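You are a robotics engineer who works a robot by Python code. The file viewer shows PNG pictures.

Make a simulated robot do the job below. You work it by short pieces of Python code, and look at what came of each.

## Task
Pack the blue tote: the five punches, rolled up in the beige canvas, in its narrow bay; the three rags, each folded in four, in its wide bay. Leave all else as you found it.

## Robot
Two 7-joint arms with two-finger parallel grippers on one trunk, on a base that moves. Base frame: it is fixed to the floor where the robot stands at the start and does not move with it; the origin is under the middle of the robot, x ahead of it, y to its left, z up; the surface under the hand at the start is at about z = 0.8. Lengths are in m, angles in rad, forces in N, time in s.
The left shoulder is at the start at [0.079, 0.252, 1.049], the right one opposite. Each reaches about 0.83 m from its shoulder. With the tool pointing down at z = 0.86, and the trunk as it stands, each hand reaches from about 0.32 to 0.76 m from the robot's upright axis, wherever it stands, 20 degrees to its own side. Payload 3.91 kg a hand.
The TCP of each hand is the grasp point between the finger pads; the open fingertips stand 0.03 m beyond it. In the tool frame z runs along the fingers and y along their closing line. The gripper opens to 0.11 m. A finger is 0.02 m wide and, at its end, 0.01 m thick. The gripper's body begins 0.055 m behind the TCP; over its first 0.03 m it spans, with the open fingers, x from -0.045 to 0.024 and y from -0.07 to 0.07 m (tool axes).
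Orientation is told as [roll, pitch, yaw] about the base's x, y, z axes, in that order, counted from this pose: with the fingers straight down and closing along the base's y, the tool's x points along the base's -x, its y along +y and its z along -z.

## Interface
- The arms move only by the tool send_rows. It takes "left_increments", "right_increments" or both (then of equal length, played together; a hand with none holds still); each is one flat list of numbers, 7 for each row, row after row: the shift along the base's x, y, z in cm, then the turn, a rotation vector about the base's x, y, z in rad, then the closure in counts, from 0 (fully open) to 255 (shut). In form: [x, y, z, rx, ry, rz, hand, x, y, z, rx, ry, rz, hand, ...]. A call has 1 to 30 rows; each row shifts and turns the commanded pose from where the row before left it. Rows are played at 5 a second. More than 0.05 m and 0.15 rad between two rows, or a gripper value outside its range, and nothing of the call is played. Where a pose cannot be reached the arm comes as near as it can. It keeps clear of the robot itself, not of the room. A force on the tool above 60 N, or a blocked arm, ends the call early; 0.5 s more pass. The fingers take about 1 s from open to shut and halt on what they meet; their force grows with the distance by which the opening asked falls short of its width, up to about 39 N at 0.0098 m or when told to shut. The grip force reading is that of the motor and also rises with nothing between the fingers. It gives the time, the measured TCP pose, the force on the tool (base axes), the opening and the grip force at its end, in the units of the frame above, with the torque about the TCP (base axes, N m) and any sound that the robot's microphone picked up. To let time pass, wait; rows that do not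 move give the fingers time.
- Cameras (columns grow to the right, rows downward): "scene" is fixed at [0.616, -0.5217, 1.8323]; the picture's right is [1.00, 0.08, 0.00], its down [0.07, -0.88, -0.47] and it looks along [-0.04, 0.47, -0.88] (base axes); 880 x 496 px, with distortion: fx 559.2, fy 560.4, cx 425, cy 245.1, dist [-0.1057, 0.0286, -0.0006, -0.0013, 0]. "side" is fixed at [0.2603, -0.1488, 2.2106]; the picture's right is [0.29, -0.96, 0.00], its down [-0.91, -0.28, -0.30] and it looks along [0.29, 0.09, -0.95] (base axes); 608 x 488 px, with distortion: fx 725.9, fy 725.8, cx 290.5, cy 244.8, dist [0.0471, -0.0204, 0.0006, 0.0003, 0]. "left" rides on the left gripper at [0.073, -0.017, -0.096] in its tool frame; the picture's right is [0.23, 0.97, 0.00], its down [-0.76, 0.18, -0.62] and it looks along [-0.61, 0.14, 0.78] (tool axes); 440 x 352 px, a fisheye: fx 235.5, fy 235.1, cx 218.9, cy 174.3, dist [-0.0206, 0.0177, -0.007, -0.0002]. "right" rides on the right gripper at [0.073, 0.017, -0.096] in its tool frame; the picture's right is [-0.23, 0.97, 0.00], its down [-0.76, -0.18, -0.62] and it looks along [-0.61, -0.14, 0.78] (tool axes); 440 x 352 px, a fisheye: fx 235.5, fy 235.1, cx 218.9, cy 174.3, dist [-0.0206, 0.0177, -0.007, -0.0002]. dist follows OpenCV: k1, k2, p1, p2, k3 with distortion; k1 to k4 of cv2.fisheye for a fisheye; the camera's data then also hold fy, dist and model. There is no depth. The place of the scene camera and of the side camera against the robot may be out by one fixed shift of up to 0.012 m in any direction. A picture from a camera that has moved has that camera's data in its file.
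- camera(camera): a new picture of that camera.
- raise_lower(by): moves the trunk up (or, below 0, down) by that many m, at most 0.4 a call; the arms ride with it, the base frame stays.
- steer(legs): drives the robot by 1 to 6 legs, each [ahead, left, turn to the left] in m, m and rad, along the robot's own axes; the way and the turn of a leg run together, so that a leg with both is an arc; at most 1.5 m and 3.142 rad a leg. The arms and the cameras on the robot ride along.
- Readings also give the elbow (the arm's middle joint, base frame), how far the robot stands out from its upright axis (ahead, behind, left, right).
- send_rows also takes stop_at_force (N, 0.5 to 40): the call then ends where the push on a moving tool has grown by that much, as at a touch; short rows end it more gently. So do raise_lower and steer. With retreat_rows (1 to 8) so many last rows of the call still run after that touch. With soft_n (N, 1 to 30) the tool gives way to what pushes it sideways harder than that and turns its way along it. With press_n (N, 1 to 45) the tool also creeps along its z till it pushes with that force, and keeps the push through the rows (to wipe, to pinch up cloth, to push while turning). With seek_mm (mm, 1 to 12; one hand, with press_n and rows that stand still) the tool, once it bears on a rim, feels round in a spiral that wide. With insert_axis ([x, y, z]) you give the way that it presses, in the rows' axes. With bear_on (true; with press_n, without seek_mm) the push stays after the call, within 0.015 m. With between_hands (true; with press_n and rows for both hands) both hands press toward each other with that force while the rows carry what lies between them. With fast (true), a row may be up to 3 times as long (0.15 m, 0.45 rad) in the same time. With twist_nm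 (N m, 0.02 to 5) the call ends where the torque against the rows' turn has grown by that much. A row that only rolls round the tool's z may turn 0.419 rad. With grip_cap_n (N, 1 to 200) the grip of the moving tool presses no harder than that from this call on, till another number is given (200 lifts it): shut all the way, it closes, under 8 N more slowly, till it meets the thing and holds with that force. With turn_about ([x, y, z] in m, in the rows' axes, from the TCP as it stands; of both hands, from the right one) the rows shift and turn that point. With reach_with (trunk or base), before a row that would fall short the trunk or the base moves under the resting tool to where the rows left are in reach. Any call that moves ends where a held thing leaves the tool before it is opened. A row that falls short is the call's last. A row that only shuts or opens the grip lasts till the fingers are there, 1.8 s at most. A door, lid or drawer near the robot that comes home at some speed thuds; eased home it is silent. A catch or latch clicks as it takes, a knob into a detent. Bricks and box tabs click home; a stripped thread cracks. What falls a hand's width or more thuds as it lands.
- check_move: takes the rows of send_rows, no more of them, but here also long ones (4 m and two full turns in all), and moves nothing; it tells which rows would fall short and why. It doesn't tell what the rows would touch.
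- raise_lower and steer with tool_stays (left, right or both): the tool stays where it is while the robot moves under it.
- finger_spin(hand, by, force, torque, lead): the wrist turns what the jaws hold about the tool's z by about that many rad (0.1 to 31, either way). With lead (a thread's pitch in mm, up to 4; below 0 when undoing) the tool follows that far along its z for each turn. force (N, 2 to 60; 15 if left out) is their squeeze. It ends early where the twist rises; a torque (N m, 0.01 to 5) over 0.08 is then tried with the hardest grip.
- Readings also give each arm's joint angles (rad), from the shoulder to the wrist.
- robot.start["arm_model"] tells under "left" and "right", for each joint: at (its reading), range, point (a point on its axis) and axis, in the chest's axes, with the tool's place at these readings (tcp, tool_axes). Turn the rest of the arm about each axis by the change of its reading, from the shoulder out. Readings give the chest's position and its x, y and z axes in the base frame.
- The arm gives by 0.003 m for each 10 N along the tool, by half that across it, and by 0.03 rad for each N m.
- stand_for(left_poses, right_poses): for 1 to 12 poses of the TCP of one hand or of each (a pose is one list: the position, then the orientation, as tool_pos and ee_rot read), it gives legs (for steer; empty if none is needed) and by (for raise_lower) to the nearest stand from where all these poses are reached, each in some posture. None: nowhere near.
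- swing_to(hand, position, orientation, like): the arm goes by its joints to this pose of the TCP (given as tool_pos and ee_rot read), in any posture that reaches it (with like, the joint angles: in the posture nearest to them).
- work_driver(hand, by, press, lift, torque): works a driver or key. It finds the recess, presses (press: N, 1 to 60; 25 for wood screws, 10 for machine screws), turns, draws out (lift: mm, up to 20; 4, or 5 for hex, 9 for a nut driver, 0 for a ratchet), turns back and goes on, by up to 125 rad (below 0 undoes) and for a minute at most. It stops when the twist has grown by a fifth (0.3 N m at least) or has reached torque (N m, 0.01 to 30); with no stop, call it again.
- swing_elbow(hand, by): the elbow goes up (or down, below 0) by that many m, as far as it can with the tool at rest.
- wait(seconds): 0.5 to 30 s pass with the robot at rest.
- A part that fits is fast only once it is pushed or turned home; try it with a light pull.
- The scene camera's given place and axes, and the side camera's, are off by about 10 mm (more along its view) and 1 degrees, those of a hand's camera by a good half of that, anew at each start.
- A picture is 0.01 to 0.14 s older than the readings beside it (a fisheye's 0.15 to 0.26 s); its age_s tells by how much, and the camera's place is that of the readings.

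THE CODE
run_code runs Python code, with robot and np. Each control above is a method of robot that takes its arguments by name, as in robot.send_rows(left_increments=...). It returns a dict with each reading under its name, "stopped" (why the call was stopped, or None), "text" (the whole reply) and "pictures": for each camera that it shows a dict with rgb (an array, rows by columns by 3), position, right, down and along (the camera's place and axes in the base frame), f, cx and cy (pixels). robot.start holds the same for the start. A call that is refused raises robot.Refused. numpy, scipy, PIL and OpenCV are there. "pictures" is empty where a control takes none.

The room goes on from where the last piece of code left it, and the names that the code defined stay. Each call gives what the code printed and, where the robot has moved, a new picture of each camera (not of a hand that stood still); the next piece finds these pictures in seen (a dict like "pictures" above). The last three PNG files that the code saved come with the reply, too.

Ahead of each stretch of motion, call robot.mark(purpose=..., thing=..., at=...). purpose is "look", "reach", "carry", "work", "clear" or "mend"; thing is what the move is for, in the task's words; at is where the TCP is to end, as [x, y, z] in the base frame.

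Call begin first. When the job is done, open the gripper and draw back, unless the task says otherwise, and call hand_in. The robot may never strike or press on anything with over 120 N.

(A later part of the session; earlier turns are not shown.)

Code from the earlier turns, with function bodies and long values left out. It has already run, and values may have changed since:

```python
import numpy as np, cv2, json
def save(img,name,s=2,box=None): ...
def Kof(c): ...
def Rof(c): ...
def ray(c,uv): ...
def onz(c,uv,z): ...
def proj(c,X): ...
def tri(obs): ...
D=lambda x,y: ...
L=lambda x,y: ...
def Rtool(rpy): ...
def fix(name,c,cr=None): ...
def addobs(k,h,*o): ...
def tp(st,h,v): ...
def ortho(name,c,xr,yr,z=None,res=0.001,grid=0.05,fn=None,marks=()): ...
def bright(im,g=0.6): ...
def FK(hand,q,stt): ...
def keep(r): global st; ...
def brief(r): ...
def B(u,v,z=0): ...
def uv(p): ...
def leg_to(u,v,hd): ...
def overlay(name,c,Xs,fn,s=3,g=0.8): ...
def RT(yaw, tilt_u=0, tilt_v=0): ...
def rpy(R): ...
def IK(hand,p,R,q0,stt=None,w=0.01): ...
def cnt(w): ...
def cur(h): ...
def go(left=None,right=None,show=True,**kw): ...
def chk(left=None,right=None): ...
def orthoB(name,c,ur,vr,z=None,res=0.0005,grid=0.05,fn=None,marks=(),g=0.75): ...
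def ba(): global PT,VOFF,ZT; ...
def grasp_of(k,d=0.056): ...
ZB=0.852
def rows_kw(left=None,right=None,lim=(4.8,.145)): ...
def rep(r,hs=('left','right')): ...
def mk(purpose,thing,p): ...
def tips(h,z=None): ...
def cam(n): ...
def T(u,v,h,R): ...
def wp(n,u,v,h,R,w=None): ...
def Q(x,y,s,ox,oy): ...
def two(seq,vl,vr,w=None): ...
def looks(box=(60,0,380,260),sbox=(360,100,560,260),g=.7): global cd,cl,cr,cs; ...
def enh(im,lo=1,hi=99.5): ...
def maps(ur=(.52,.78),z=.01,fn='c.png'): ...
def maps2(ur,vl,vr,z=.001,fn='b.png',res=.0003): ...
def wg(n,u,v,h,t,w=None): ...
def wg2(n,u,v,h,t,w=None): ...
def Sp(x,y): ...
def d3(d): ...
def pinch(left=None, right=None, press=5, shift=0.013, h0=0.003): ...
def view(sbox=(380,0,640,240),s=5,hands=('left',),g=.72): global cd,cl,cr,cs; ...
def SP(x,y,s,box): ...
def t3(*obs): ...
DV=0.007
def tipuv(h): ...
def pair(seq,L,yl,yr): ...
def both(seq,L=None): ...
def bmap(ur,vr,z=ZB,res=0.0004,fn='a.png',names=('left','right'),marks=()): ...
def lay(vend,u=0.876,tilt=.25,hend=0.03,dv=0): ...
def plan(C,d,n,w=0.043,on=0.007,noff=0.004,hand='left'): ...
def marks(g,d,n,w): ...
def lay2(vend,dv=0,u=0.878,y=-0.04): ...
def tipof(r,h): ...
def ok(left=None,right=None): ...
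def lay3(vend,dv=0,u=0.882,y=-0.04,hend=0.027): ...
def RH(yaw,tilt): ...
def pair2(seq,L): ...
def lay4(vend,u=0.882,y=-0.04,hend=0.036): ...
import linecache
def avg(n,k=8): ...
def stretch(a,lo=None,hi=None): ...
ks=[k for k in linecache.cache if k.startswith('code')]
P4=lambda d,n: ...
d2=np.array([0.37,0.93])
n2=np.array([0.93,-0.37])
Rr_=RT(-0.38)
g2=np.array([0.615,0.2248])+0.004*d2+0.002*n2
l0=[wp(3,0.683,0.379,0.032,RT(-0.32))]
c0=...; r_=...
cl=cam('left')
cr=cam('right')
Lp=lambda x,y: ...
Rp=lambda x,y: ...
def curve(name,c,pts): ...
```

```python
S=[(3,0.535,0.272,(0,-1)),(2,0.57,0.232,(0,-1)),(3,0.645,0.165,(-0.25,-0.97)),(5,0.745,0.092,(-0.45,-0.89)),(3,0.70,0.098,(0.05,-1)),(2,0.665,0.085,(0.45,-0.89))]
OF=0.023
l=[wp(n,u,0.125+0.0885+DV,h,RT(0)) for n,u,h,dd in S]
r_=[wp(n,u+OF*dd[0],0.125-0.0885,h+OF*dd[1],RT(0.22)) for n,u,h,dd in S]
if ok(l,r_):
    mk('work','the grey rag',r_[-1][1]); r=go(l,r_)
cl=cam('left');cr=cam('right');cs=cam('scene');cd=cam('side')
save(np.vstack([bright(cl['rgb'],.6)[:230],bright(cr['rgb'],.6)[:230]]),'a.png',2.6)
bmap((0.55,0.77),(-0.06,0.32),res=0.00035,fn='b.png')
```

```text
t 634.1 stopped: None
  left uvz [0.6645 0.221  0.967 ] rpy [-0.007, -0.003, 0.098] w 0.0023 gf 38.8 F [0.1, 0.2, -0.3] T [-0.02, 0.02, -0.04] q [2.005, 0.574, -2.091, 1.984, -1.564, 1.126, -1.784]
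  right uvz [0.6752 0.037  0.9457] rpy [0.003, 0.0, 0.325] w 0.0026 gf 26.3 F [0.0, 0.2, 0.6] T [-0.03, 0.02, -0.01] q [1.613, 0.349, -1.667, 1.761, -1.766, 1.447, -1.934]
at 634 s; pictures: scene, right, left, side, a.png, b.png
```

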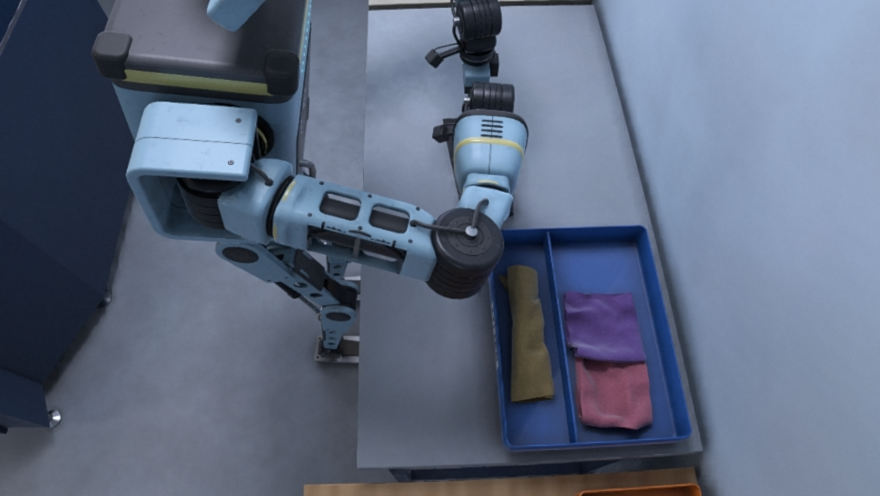

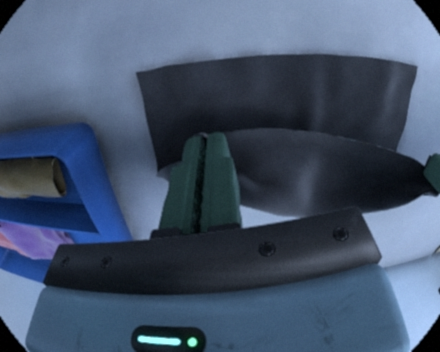

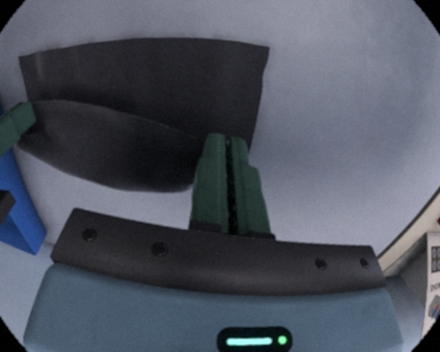

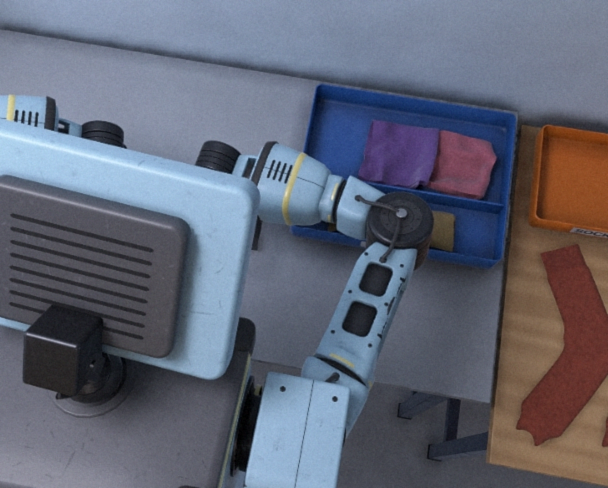

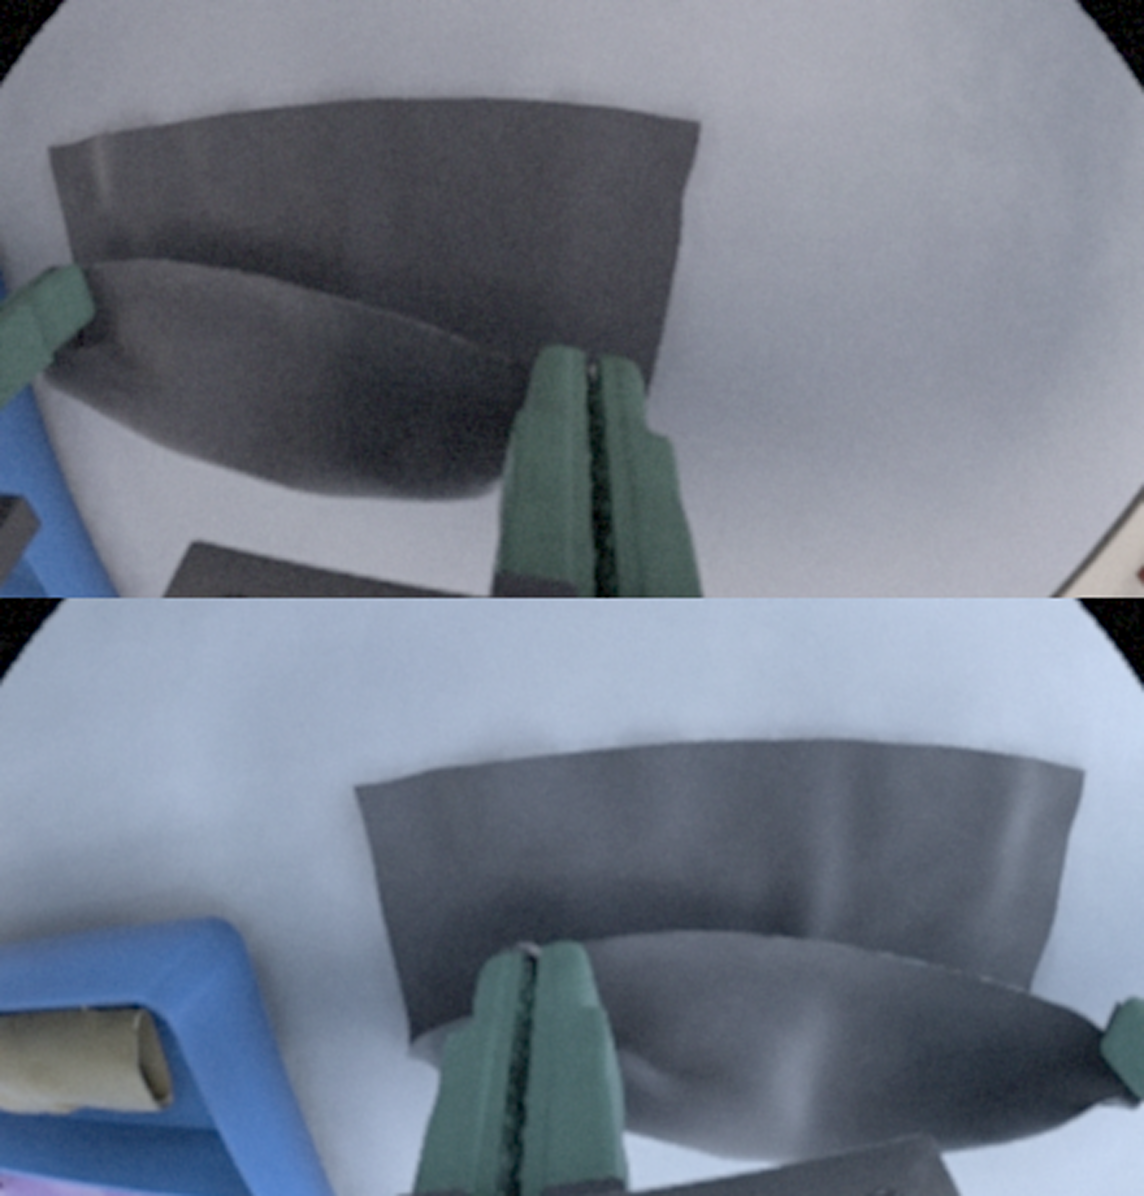

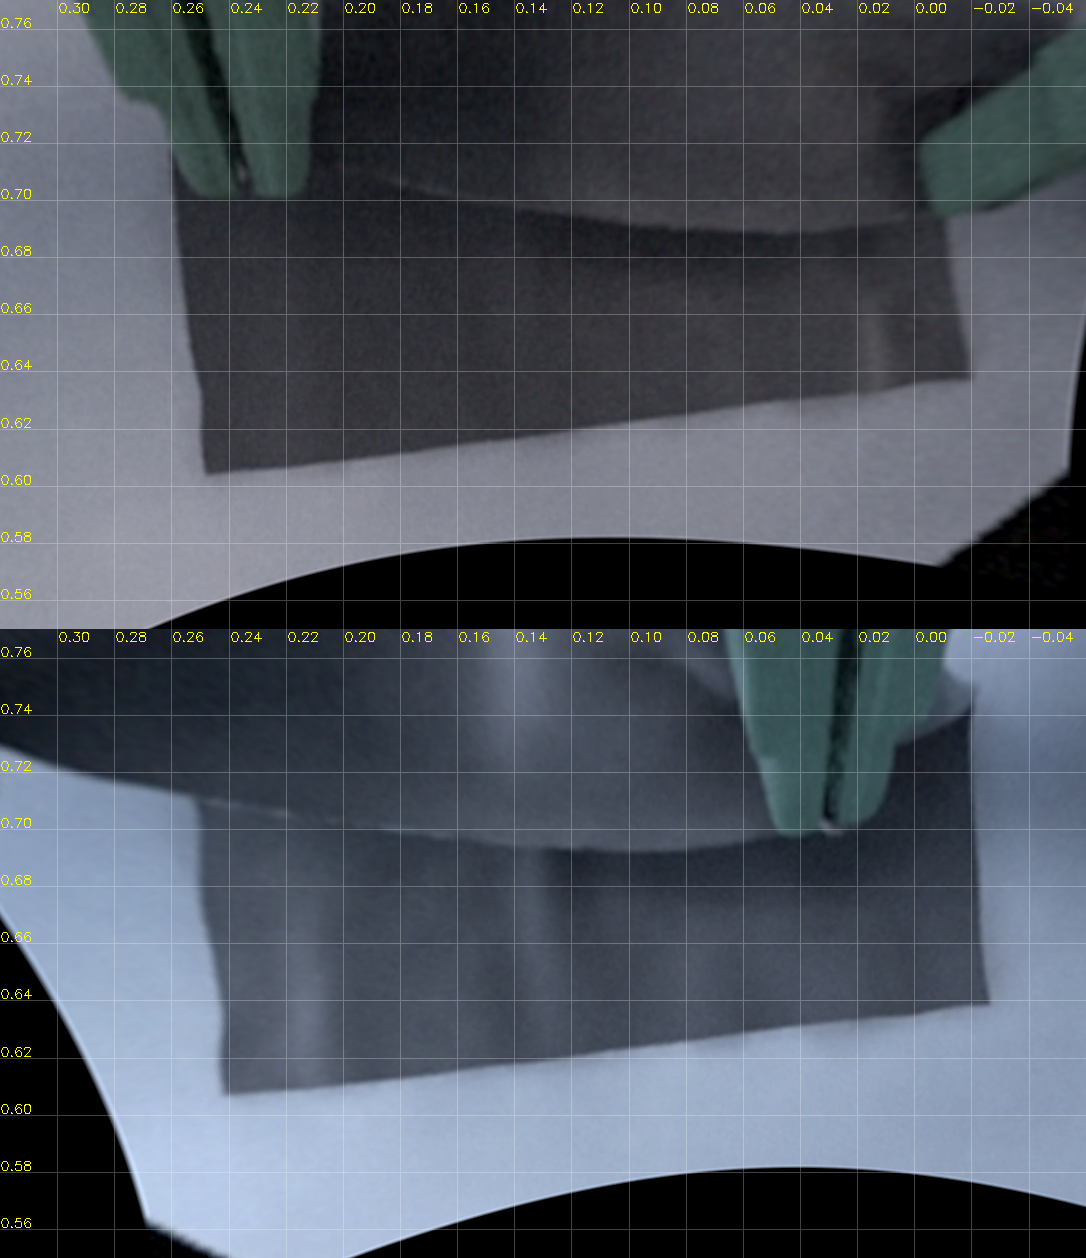

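```python
e=np.array([0.12,-0.993]); nn=np.array([0.993,0.12])
CLc=np.array([0.6045,0.2485]); CRc=np.array([0.639,-0.026])
pl=CLc+0.044*e+0.006*nn; pr=CRc-0.046*e+0.009*nn
print(pl,pr,np.linalg.norm(pl-[-0.003,DV]-pr))
l=[wp(3,0.632,0.211,0.052,RT(0.08)),wp(3,*pl,0.012,RT(0.12))]
r_=[wp(3,0.655,0.027,0.040,RT(0.4)),wp(3,*pr,0.012,RT(0.5))]
if ok(l,r_):
    mk('work','the grey rag',r_[-1][1]); r=go(l,r_)
cl=cam('left');cr=cam('right');cs=cam('scene');cd=cam('side')
save(np.vstack([bright(cl['rgb'],.55)[:230],bright(cr['rgb'],.55)[:230]]),'a.png',2.6)
bmap((0.57,0.79),(-0.06,0.32),res=0.00035,fn='b.png')
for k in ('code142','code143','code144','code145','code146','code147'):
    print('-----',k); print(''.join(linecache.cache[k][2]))
```

```text
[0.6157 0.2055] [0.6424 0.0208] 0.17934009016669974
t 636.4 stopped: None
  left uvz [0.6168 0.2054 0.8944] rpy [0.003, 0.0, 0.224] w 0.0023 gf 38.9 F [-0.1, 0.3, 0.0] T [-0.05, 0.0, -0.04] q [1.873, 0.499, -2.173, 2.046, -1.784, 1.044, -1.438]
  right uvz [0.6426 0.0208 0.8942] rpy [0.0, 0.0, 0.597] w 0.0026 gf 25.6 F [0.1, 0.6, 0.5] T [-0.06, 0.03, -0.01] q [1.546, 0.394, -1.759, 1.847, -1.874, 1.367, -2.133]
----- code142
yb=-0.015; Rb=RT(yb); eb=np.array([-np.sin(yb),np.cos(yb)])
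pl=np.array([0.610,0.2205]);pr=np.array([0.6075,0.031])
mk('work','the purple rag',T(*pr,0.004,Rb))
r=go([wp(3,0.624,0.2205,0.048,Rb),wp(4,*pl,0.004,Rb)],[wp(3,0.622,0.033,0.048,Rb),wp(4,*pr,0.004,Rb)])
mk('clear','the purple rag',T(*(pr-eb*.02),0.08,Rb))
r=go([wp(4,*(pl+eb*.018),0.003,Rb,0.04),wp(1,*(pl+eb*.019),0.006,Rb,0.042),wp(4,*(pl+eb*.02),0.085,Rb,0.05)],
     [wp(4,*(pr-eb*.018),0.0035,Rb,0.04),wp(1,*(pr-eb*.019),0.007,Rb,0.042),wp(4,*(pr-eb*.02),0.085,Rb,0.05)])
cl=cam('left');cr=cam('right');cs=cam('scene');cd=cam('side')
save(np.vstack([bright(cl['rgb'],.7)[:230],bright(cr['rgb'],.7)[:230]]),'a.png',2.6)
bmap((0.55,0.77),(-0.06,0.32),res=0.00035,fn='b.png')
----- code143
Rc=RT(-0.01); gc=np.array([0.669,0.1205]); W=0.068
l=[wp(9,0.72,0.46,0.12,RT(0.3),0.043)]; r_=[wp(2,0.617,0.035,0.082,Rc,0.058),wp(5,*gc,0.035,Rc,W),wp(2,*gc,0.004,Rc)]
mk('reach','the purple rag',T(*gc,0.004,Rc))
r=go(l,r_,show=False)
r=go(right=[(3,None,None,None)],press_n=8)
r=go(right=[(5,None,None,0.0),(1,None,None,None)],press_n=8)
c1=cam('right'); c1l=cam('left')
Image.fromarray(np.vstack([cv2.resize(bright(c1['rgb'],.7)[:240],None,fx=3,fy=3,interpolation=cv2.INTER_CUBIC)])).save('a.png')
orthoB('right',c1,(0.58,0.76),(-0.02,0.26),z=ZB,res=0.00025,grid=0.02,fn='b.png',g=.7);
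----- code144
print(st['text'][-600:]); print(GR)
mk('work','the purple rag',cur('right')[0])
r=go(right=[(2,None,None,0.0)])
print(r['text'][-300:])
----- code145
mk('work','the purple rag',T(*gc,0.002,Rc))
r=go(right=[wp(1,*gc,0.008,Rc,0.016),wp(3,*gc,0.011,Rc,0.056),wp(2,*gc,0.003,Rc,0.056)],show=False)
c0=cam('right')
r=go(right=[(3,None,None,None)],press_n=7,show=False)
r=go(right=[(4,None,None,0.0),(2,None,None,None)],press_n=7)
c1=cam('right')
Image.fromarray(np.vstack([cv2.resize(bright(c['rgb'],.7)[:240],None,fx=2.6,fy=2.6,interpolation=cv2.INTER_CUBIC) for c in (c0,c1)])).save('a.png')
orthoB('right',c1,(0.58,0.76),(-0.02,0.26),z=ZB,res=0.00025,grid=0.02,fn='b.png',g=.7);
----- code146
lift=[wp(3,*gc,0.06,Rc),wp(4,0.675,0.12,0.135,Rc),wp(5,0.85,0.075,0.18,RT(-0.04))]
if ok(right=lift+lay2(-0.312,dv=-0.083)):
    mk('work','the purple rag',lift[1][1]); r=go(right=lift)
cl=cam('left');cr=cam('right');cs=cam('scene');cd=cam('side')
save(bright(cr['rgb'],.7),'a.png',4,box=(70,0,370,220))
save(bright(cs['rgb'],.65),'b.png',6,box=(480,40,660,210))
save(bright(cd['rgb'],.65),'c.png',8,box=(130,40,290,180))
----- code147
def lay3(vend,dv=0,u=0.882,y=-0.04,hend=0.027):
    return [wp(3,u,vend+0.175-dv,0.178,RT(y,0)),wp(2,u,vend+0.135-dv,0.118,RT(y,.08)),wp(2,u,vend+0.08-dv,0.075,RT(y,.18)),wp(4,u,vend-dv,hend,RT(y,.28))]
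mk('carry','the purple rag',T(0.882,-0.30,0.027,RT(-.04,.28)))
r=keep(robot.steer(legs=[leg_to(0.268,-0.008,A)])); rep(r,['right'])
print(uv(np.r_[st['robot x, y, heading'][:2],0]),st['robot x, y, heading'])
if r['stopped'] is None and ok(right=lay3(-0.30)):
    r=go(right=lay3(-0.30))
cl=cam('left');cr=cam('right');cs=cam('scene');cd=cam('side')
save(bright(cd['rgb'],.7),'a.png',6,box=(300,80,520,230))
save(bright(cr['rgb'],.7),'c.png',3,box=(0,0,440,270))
at 636 s; pictures: scene, right, left, side, a.png, b.png
```

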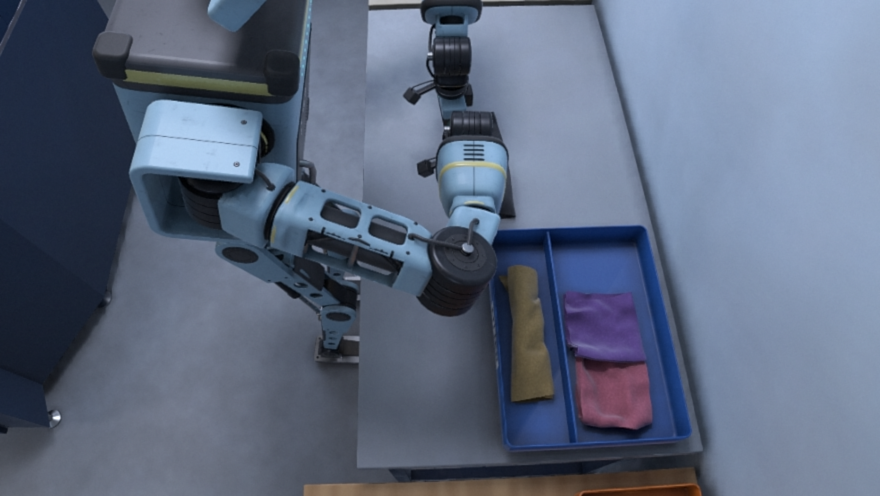

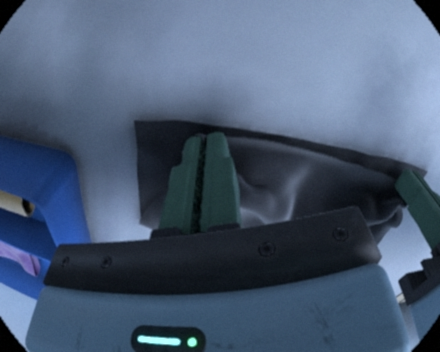

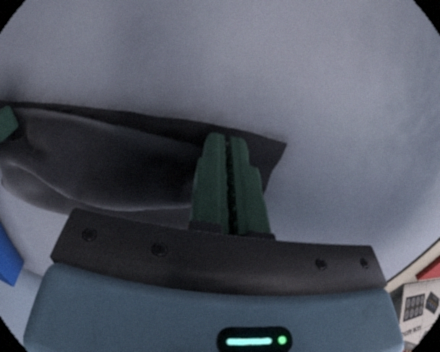

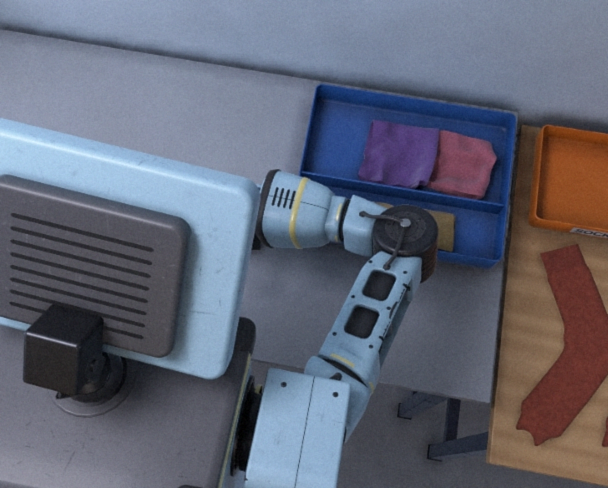

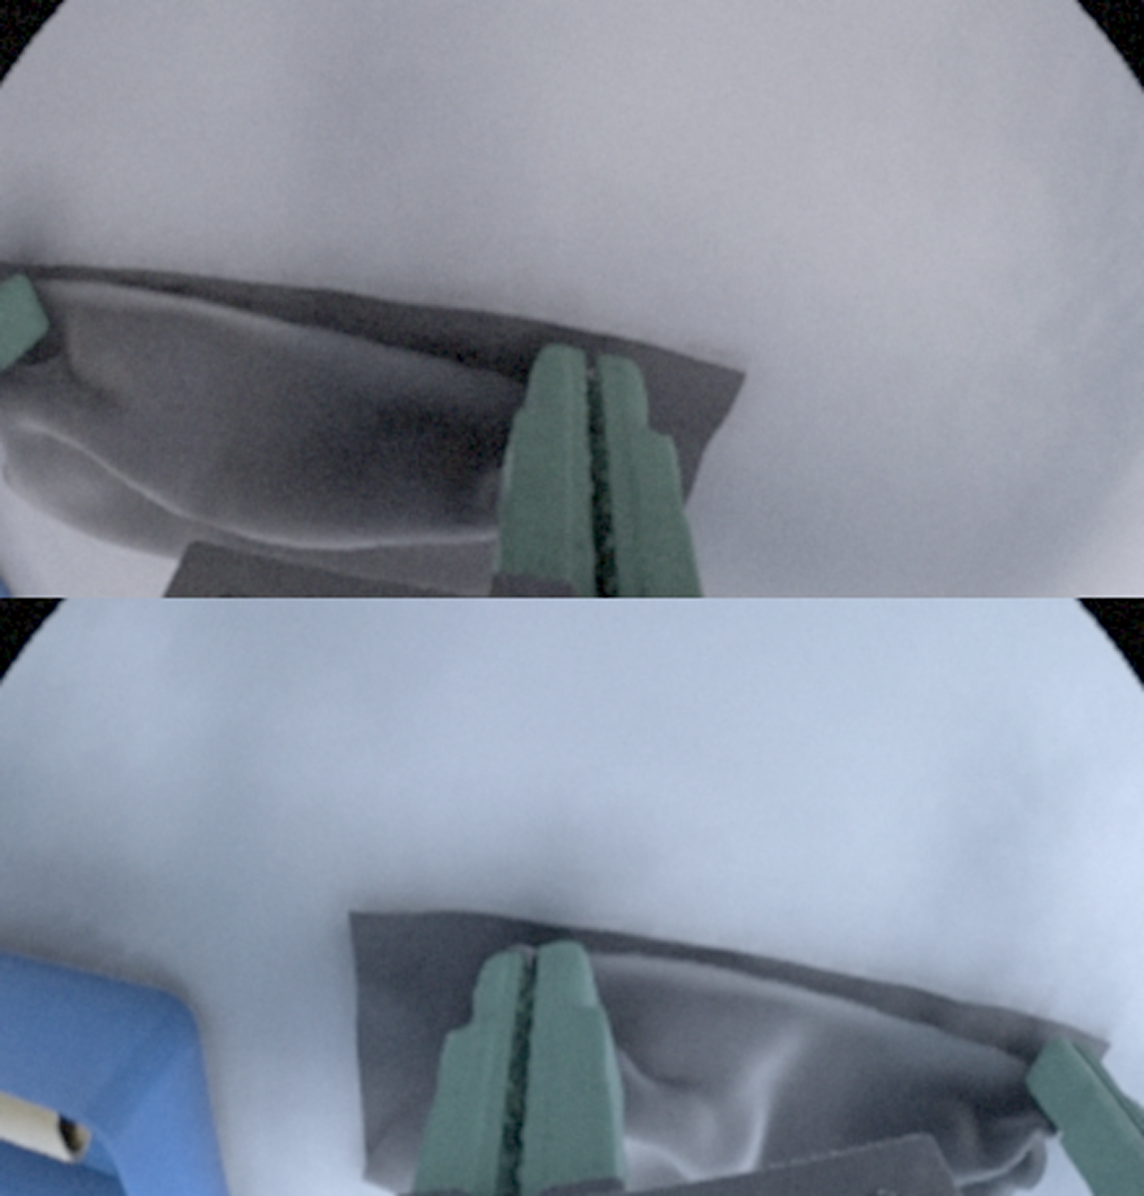

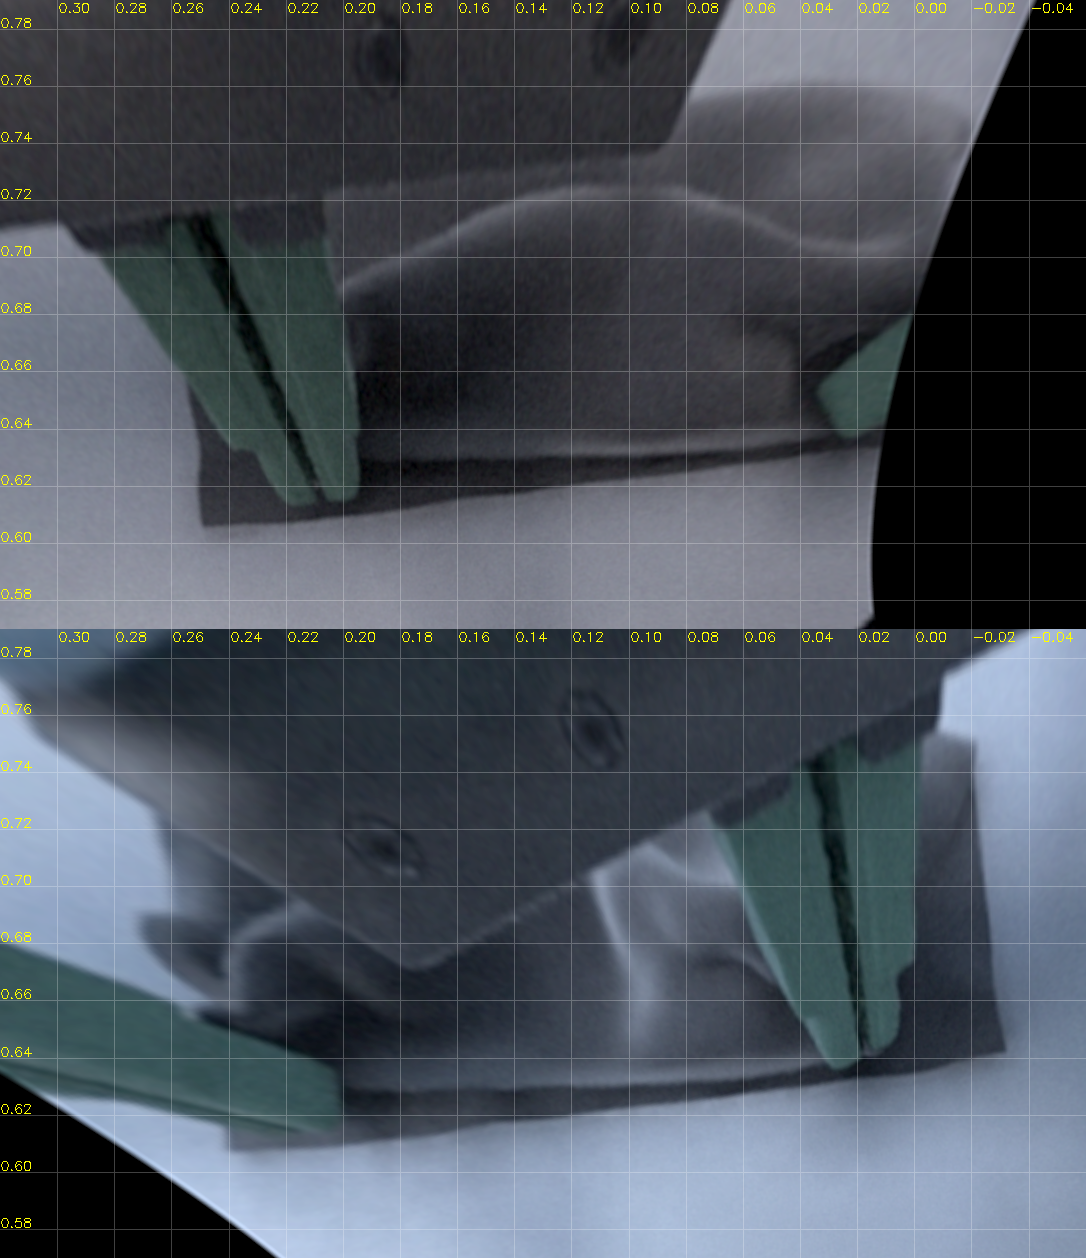

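```python
cs=avg('scene',4); cl=avg('left',4); cr=avg('right',4)
orthoB('scene',cs,(0.57,0.82),(-0.08,0.32),z=ZB,res=0.0004,grid=0.02,fn='a.png',g=.6)
save(bright(cl['rgb'],.45),'b.png',5,box=(0,85,300,240))
save(bright(cr['rgb'],.45),'c.png',5,box=(120,100,440,250))
```

```text
at 636 s; pictures: a.png, b.png, c.png
```

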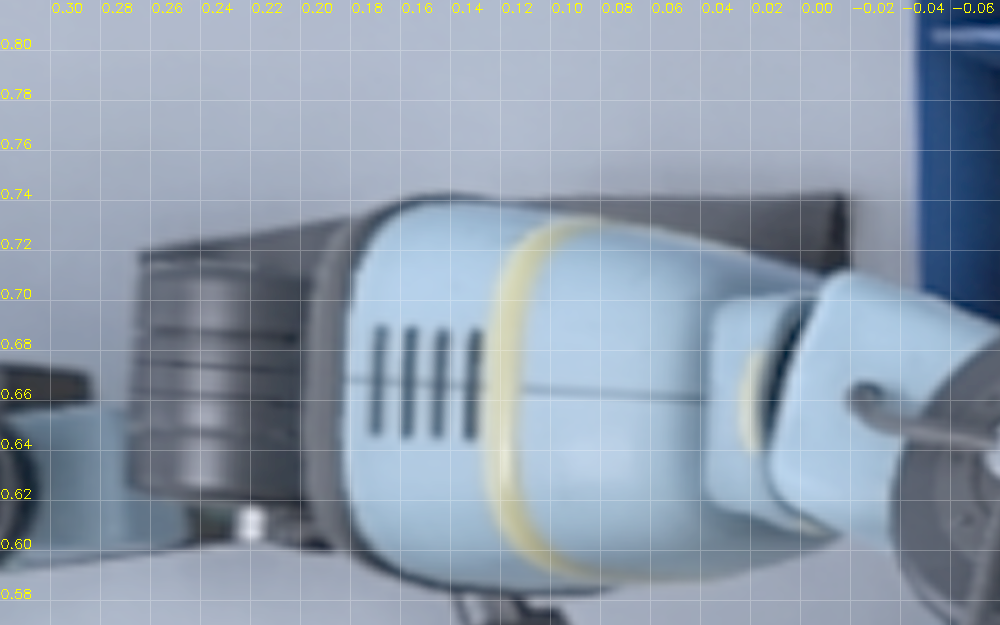

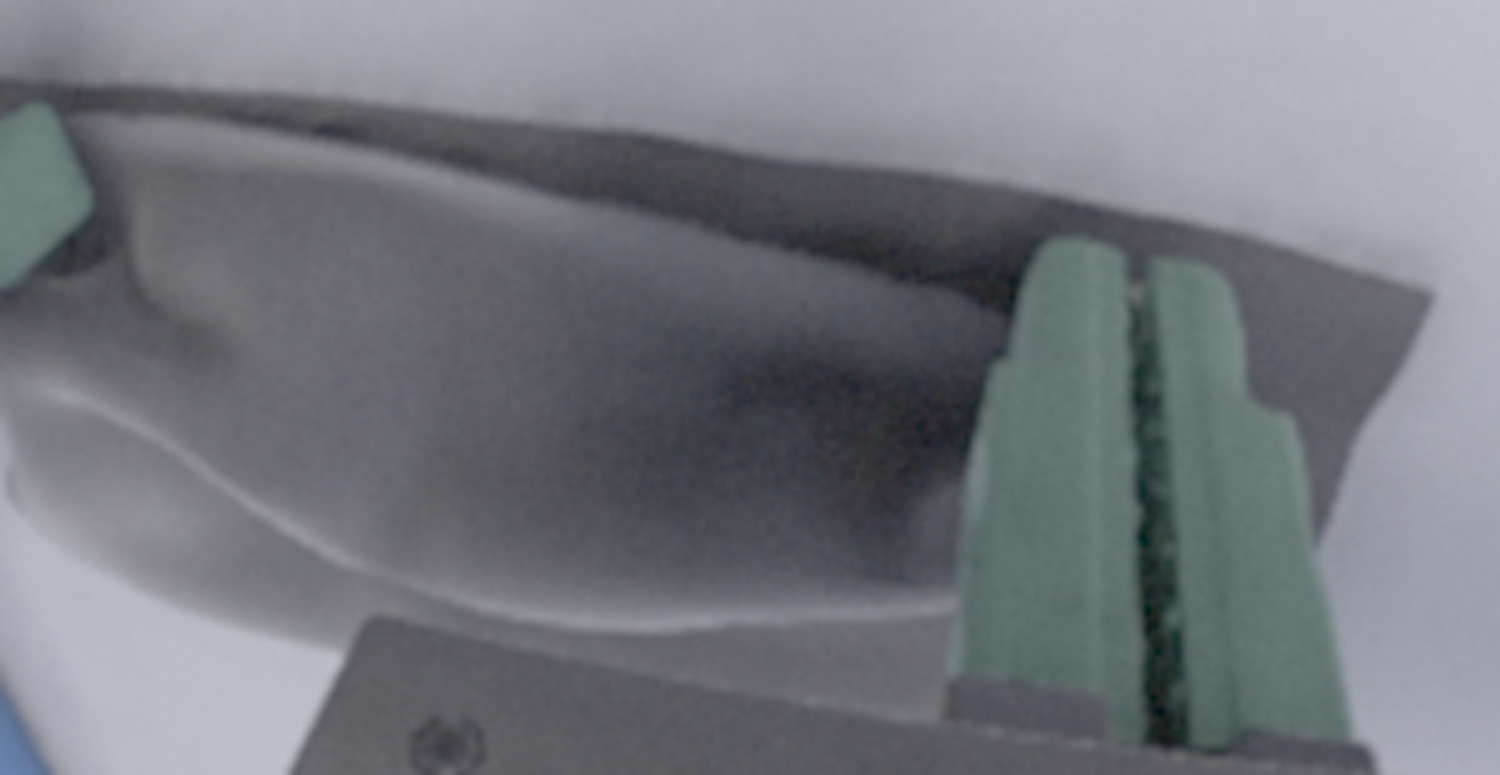

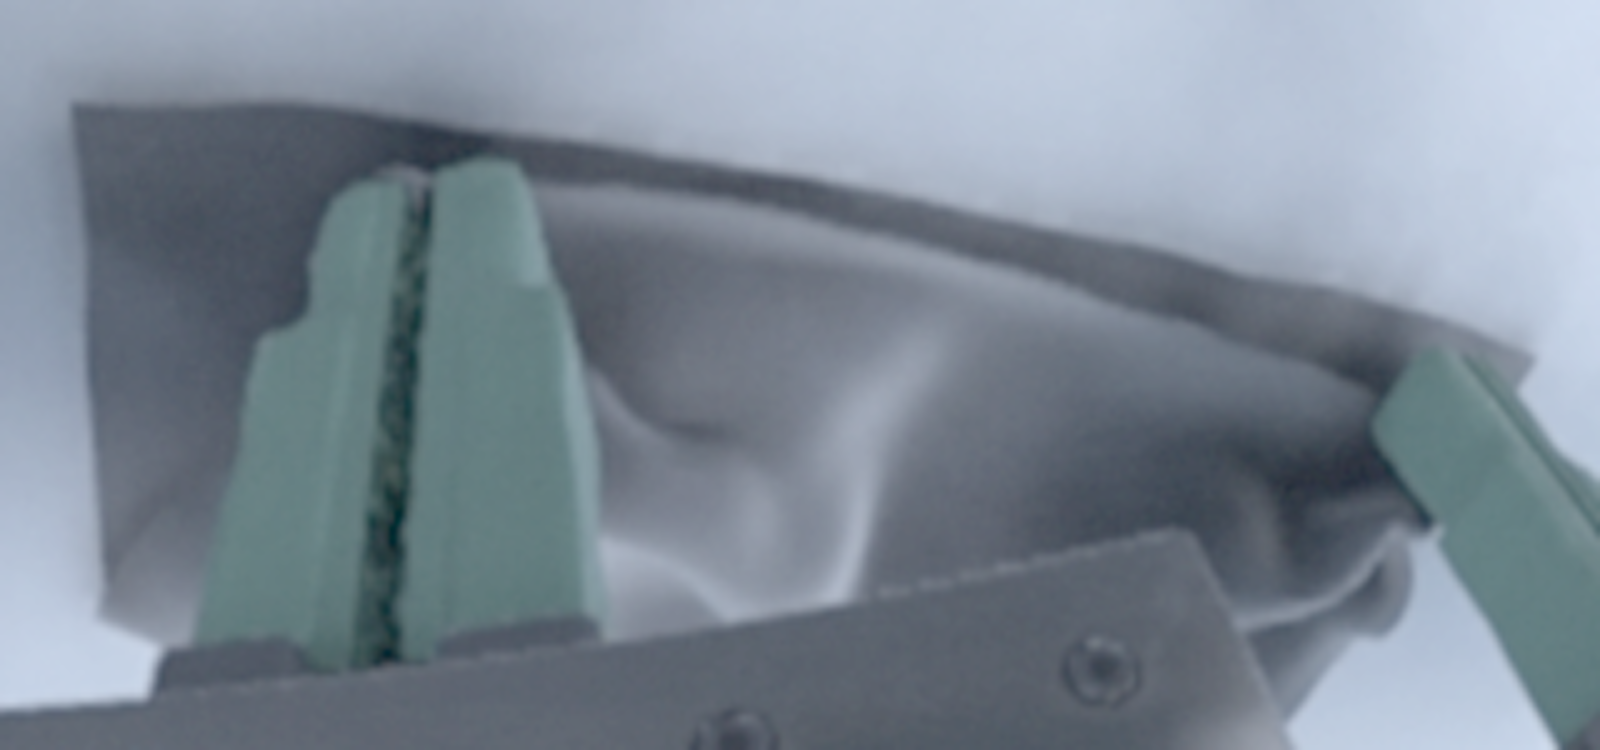

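```python
bl=CLc+0.044*e; br=np.array([0.640,-0.028])-0.046*e
SL=[(2,0.04,0.055,0.10),(3,0.11,0.095,0.10),(3,0.172,0.088,0.12),(3,0.125,0.108,0.12),(2,0.075,0.095,0.12),(2,0.030,0.055,0.12),(3,0.001,0.010,0.12)]
SR=[(2,0.04,0.045,0.45),(3,0.11,0.075,0.35),(3,0.166,0.068,0.33),(3,0.123,0.086,0.35),(2,0.078,0.075,0.4),(2,0.035,0.043,0.45),(3,0.009,0.010,0.5)]
l=[wp(n,*(bl+s*nn),h,RT(y)) for n,s,h,y in SL]; r_=[wp(n,*(br+s*nn),h,RT(y)) for n,s,h,y in SR]
print([round(float(np.linalg.norm(np.r_[bl+a[1]*nn-[-0.003,DV]-br-b[1]*nn,a[2]-b[2]])),4) for a,b in zip(SL,SR)])
if ok(l,r_):
    mk('mend','the grey rag',r_[-1][1]); r=go(l,r_)
cl=avg('left',3);cr=avg('right',3);cs=avg('scene',3);cd=cam('side')
save(np.vstack([bright(cl['rgb'],.5)[60:240],bright(cr['rgb'],.5)[70:250]]),'a.png',3)
bmap((0.57,0.79),(-0.06,0.32),res=0.0004,fn='b.png',names=('left','right','scene'))
```

```text
[0.1817, 0.1825, 0.1826, 0.1828, 0.1826, 0.1819, 0.1816]
t 640.5 stopped: None
  left uvz [0.61   0.2055 0.8923] rpy [0.002, -0.004, 0.22] w 0.0023 gf 38.9 F [0.3, -0.3, -0.3] T [0.01, 0.03, -0.05] q [1.869, 0.499, -2.183, 2.066, -1.808, 1.037, -1.41]
  right uvz [0.6432 0.0192 0.8925] rpy [-0.003, -0.003, 0.6] w 0.0026 gf 26.1 F [-0.2, 0.3, 0.3] T [-0.02, 0.0, -0.01] q [1.539, 0.4, -1.761, 1.847, -1.883, 1.365, -2.136]
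at 641 s; pictures: scene, left, side, a.png, b.png
```

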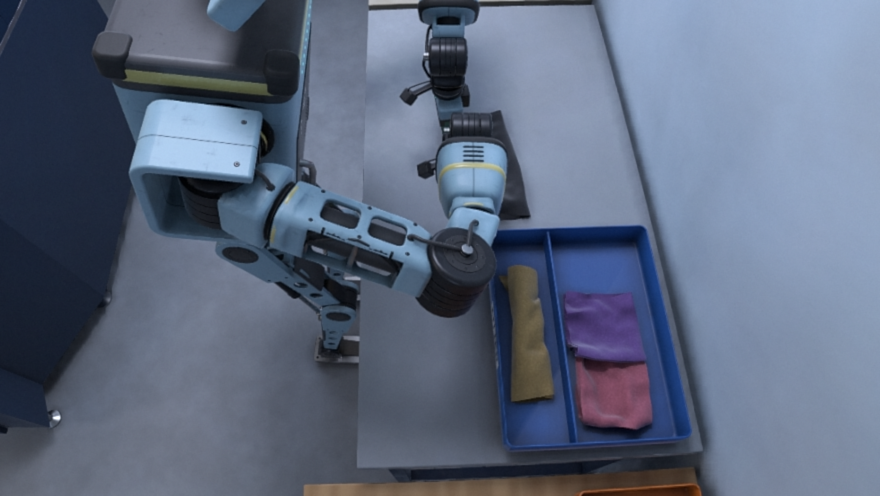

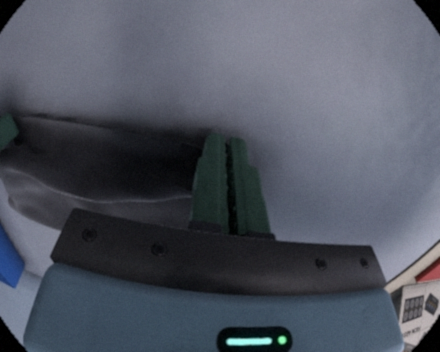

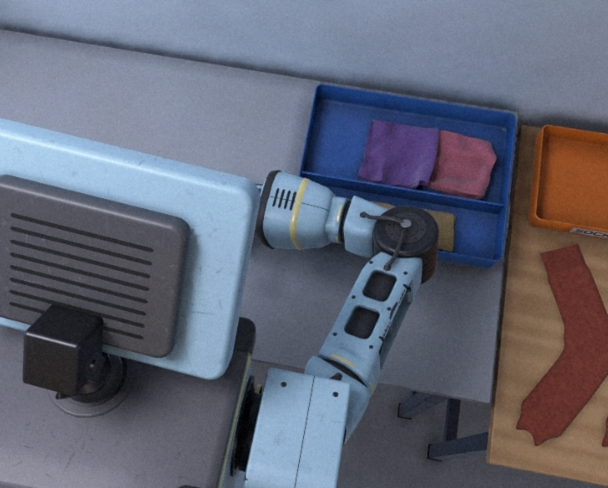

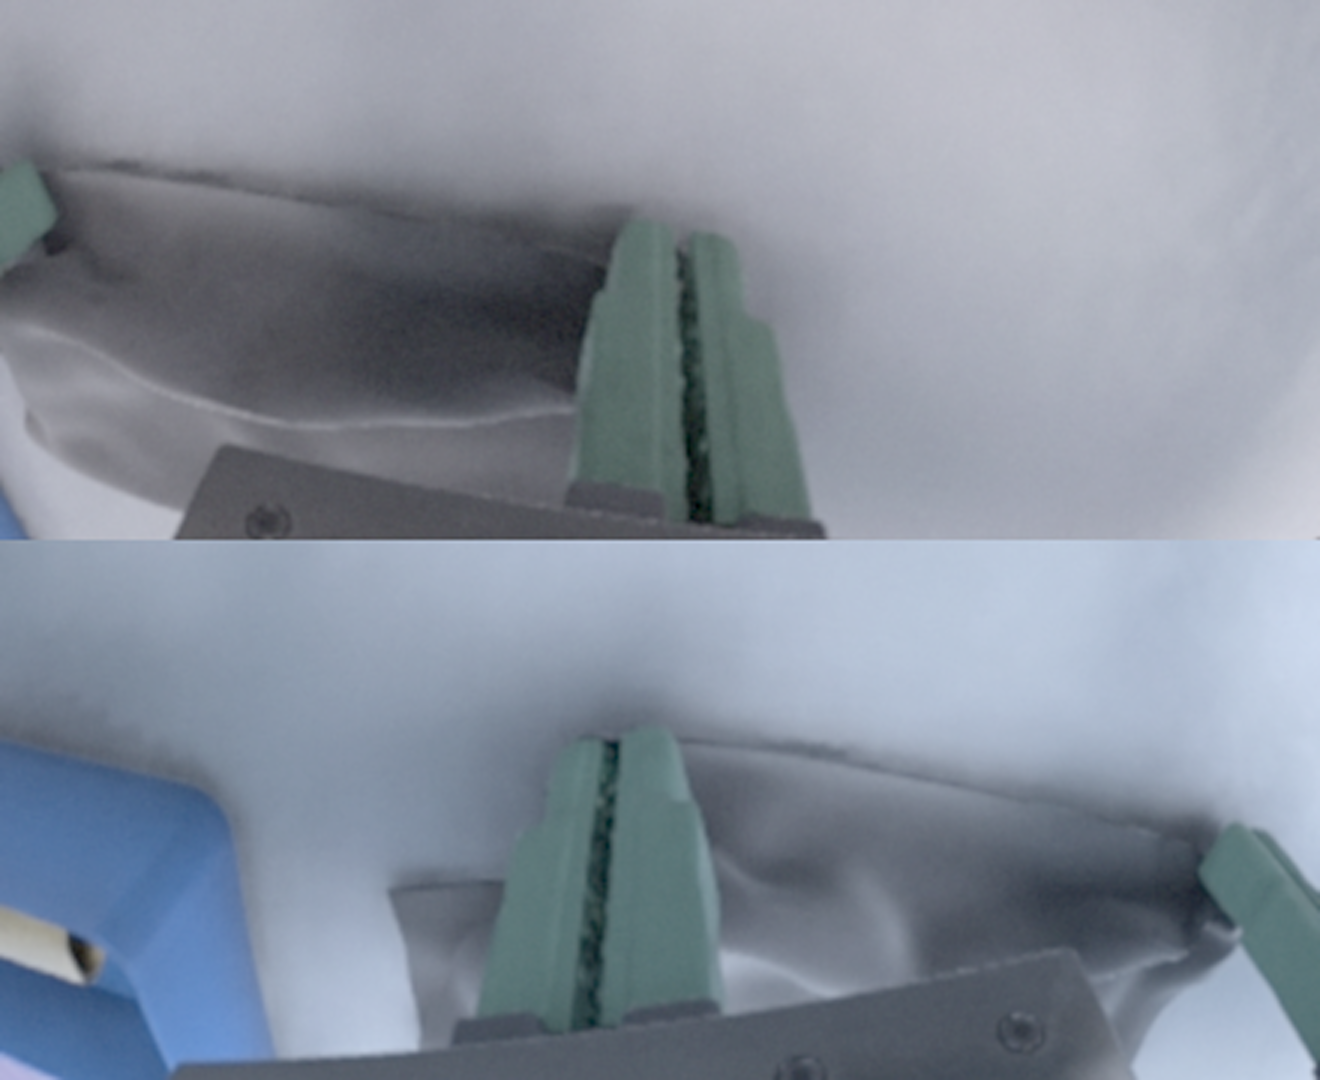

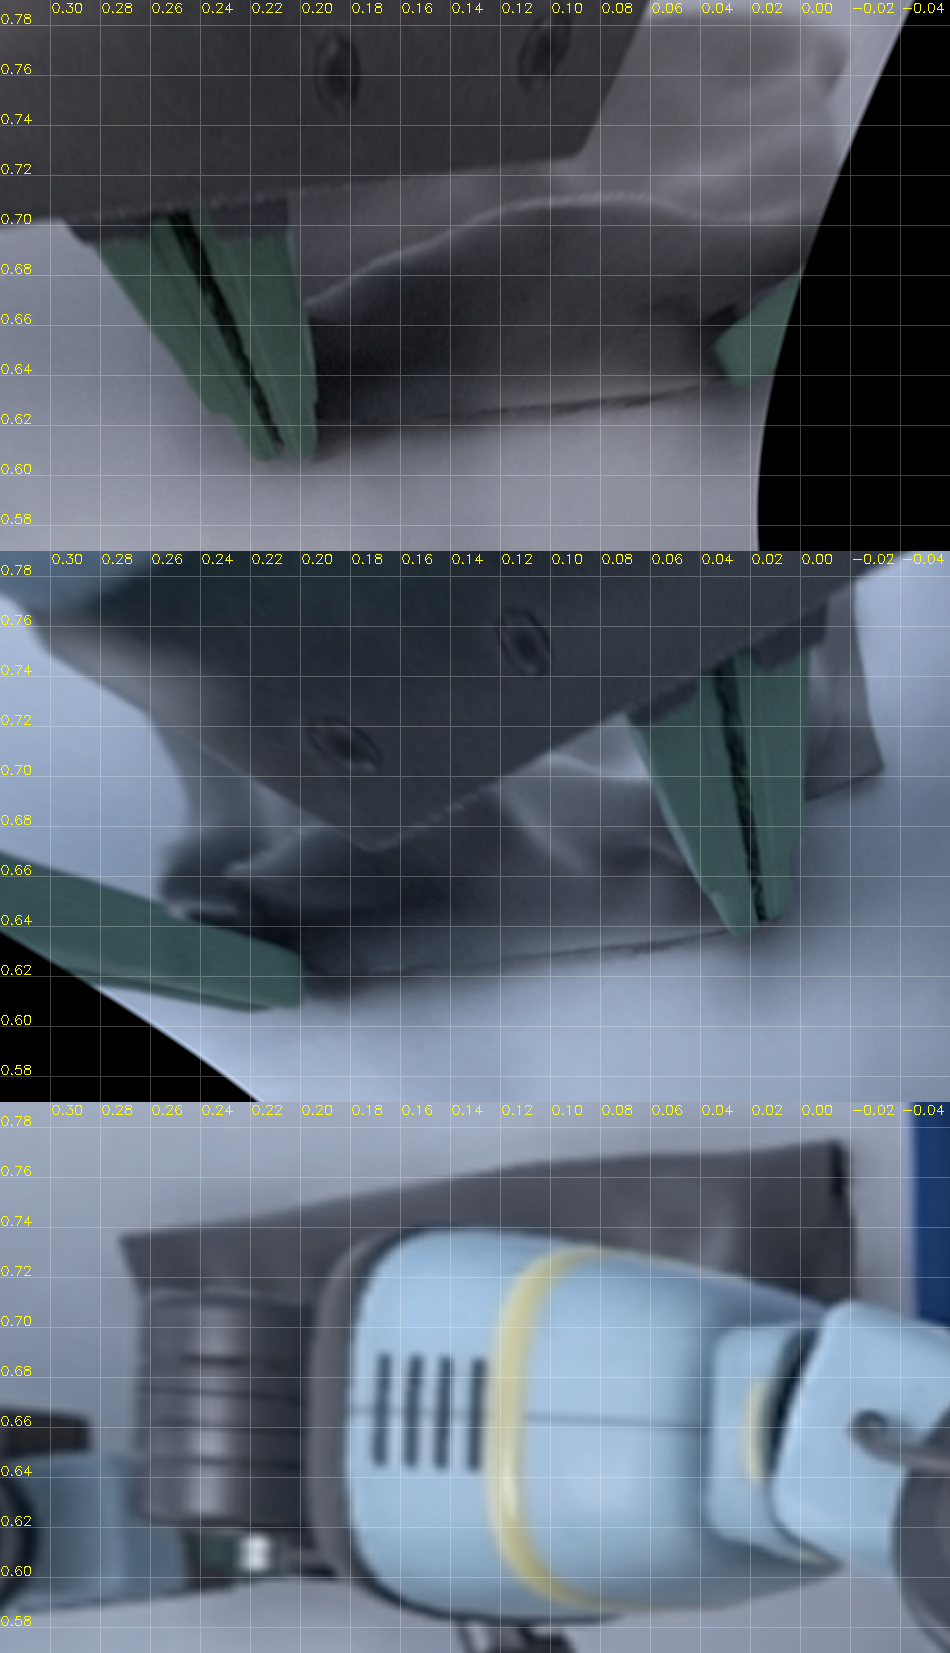

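```python
l=[wp(2,0.632,0.209,0.078,RT(0.12)),wp(2,0.675,0.214,0.135,RT(0.12)),wp(2,0.728,0.221,0.160,RT(0.12))]
r_=[wp(2,0.662,0.023,0.062,RT(0.45)),wp(2,0.703,0.029,0.114,RT(0.38)),wp(2,0.753,0.0355,0.137,RT(0.33))]
if ok(l,r_):
    mk('mend','the grey rag',r_[-1][1]); r=go(l,r_)
cl=avg('left',2);cr=avg('right',2);cs=avg('scene',2);cd=cam('side')
save(np.vstack([bright(cl['rgb'],.5)[30:240],bright(cr['rgb'],.5)[30:250]]),'a.png',3)
bmap((0.62,0.84),(-0.06,0.32),res=0.0004,fn='b.png',names=('left','right'))
```

```text
t 642.2 stopped: None
  left uvz [0.7292 0.221  1.0413] rpy [-0.002, 0.01, 0.218] w 0.0023 gf 38.7 F [-0.2, 0.3, -0.4] T [-0.06, -0.02, -0.05] q [2.08, 0.539, -1.981, 1.747, -1.353, 1.281, -1.902]
  right uvz [0.7536 0.0358 1.0193] rpy [0.005, -0.002, 0.429] w 0.0026 gf 26.1 F [-0.3, -0.3, 0.1] T [0.05, -0.01, 0.02] q [1.733, 0.288, -1.58, 1.485, -1.623, 1.536, -2.272]
at 643 s; pictures: scene, right, left, side, a.png, b.png
```

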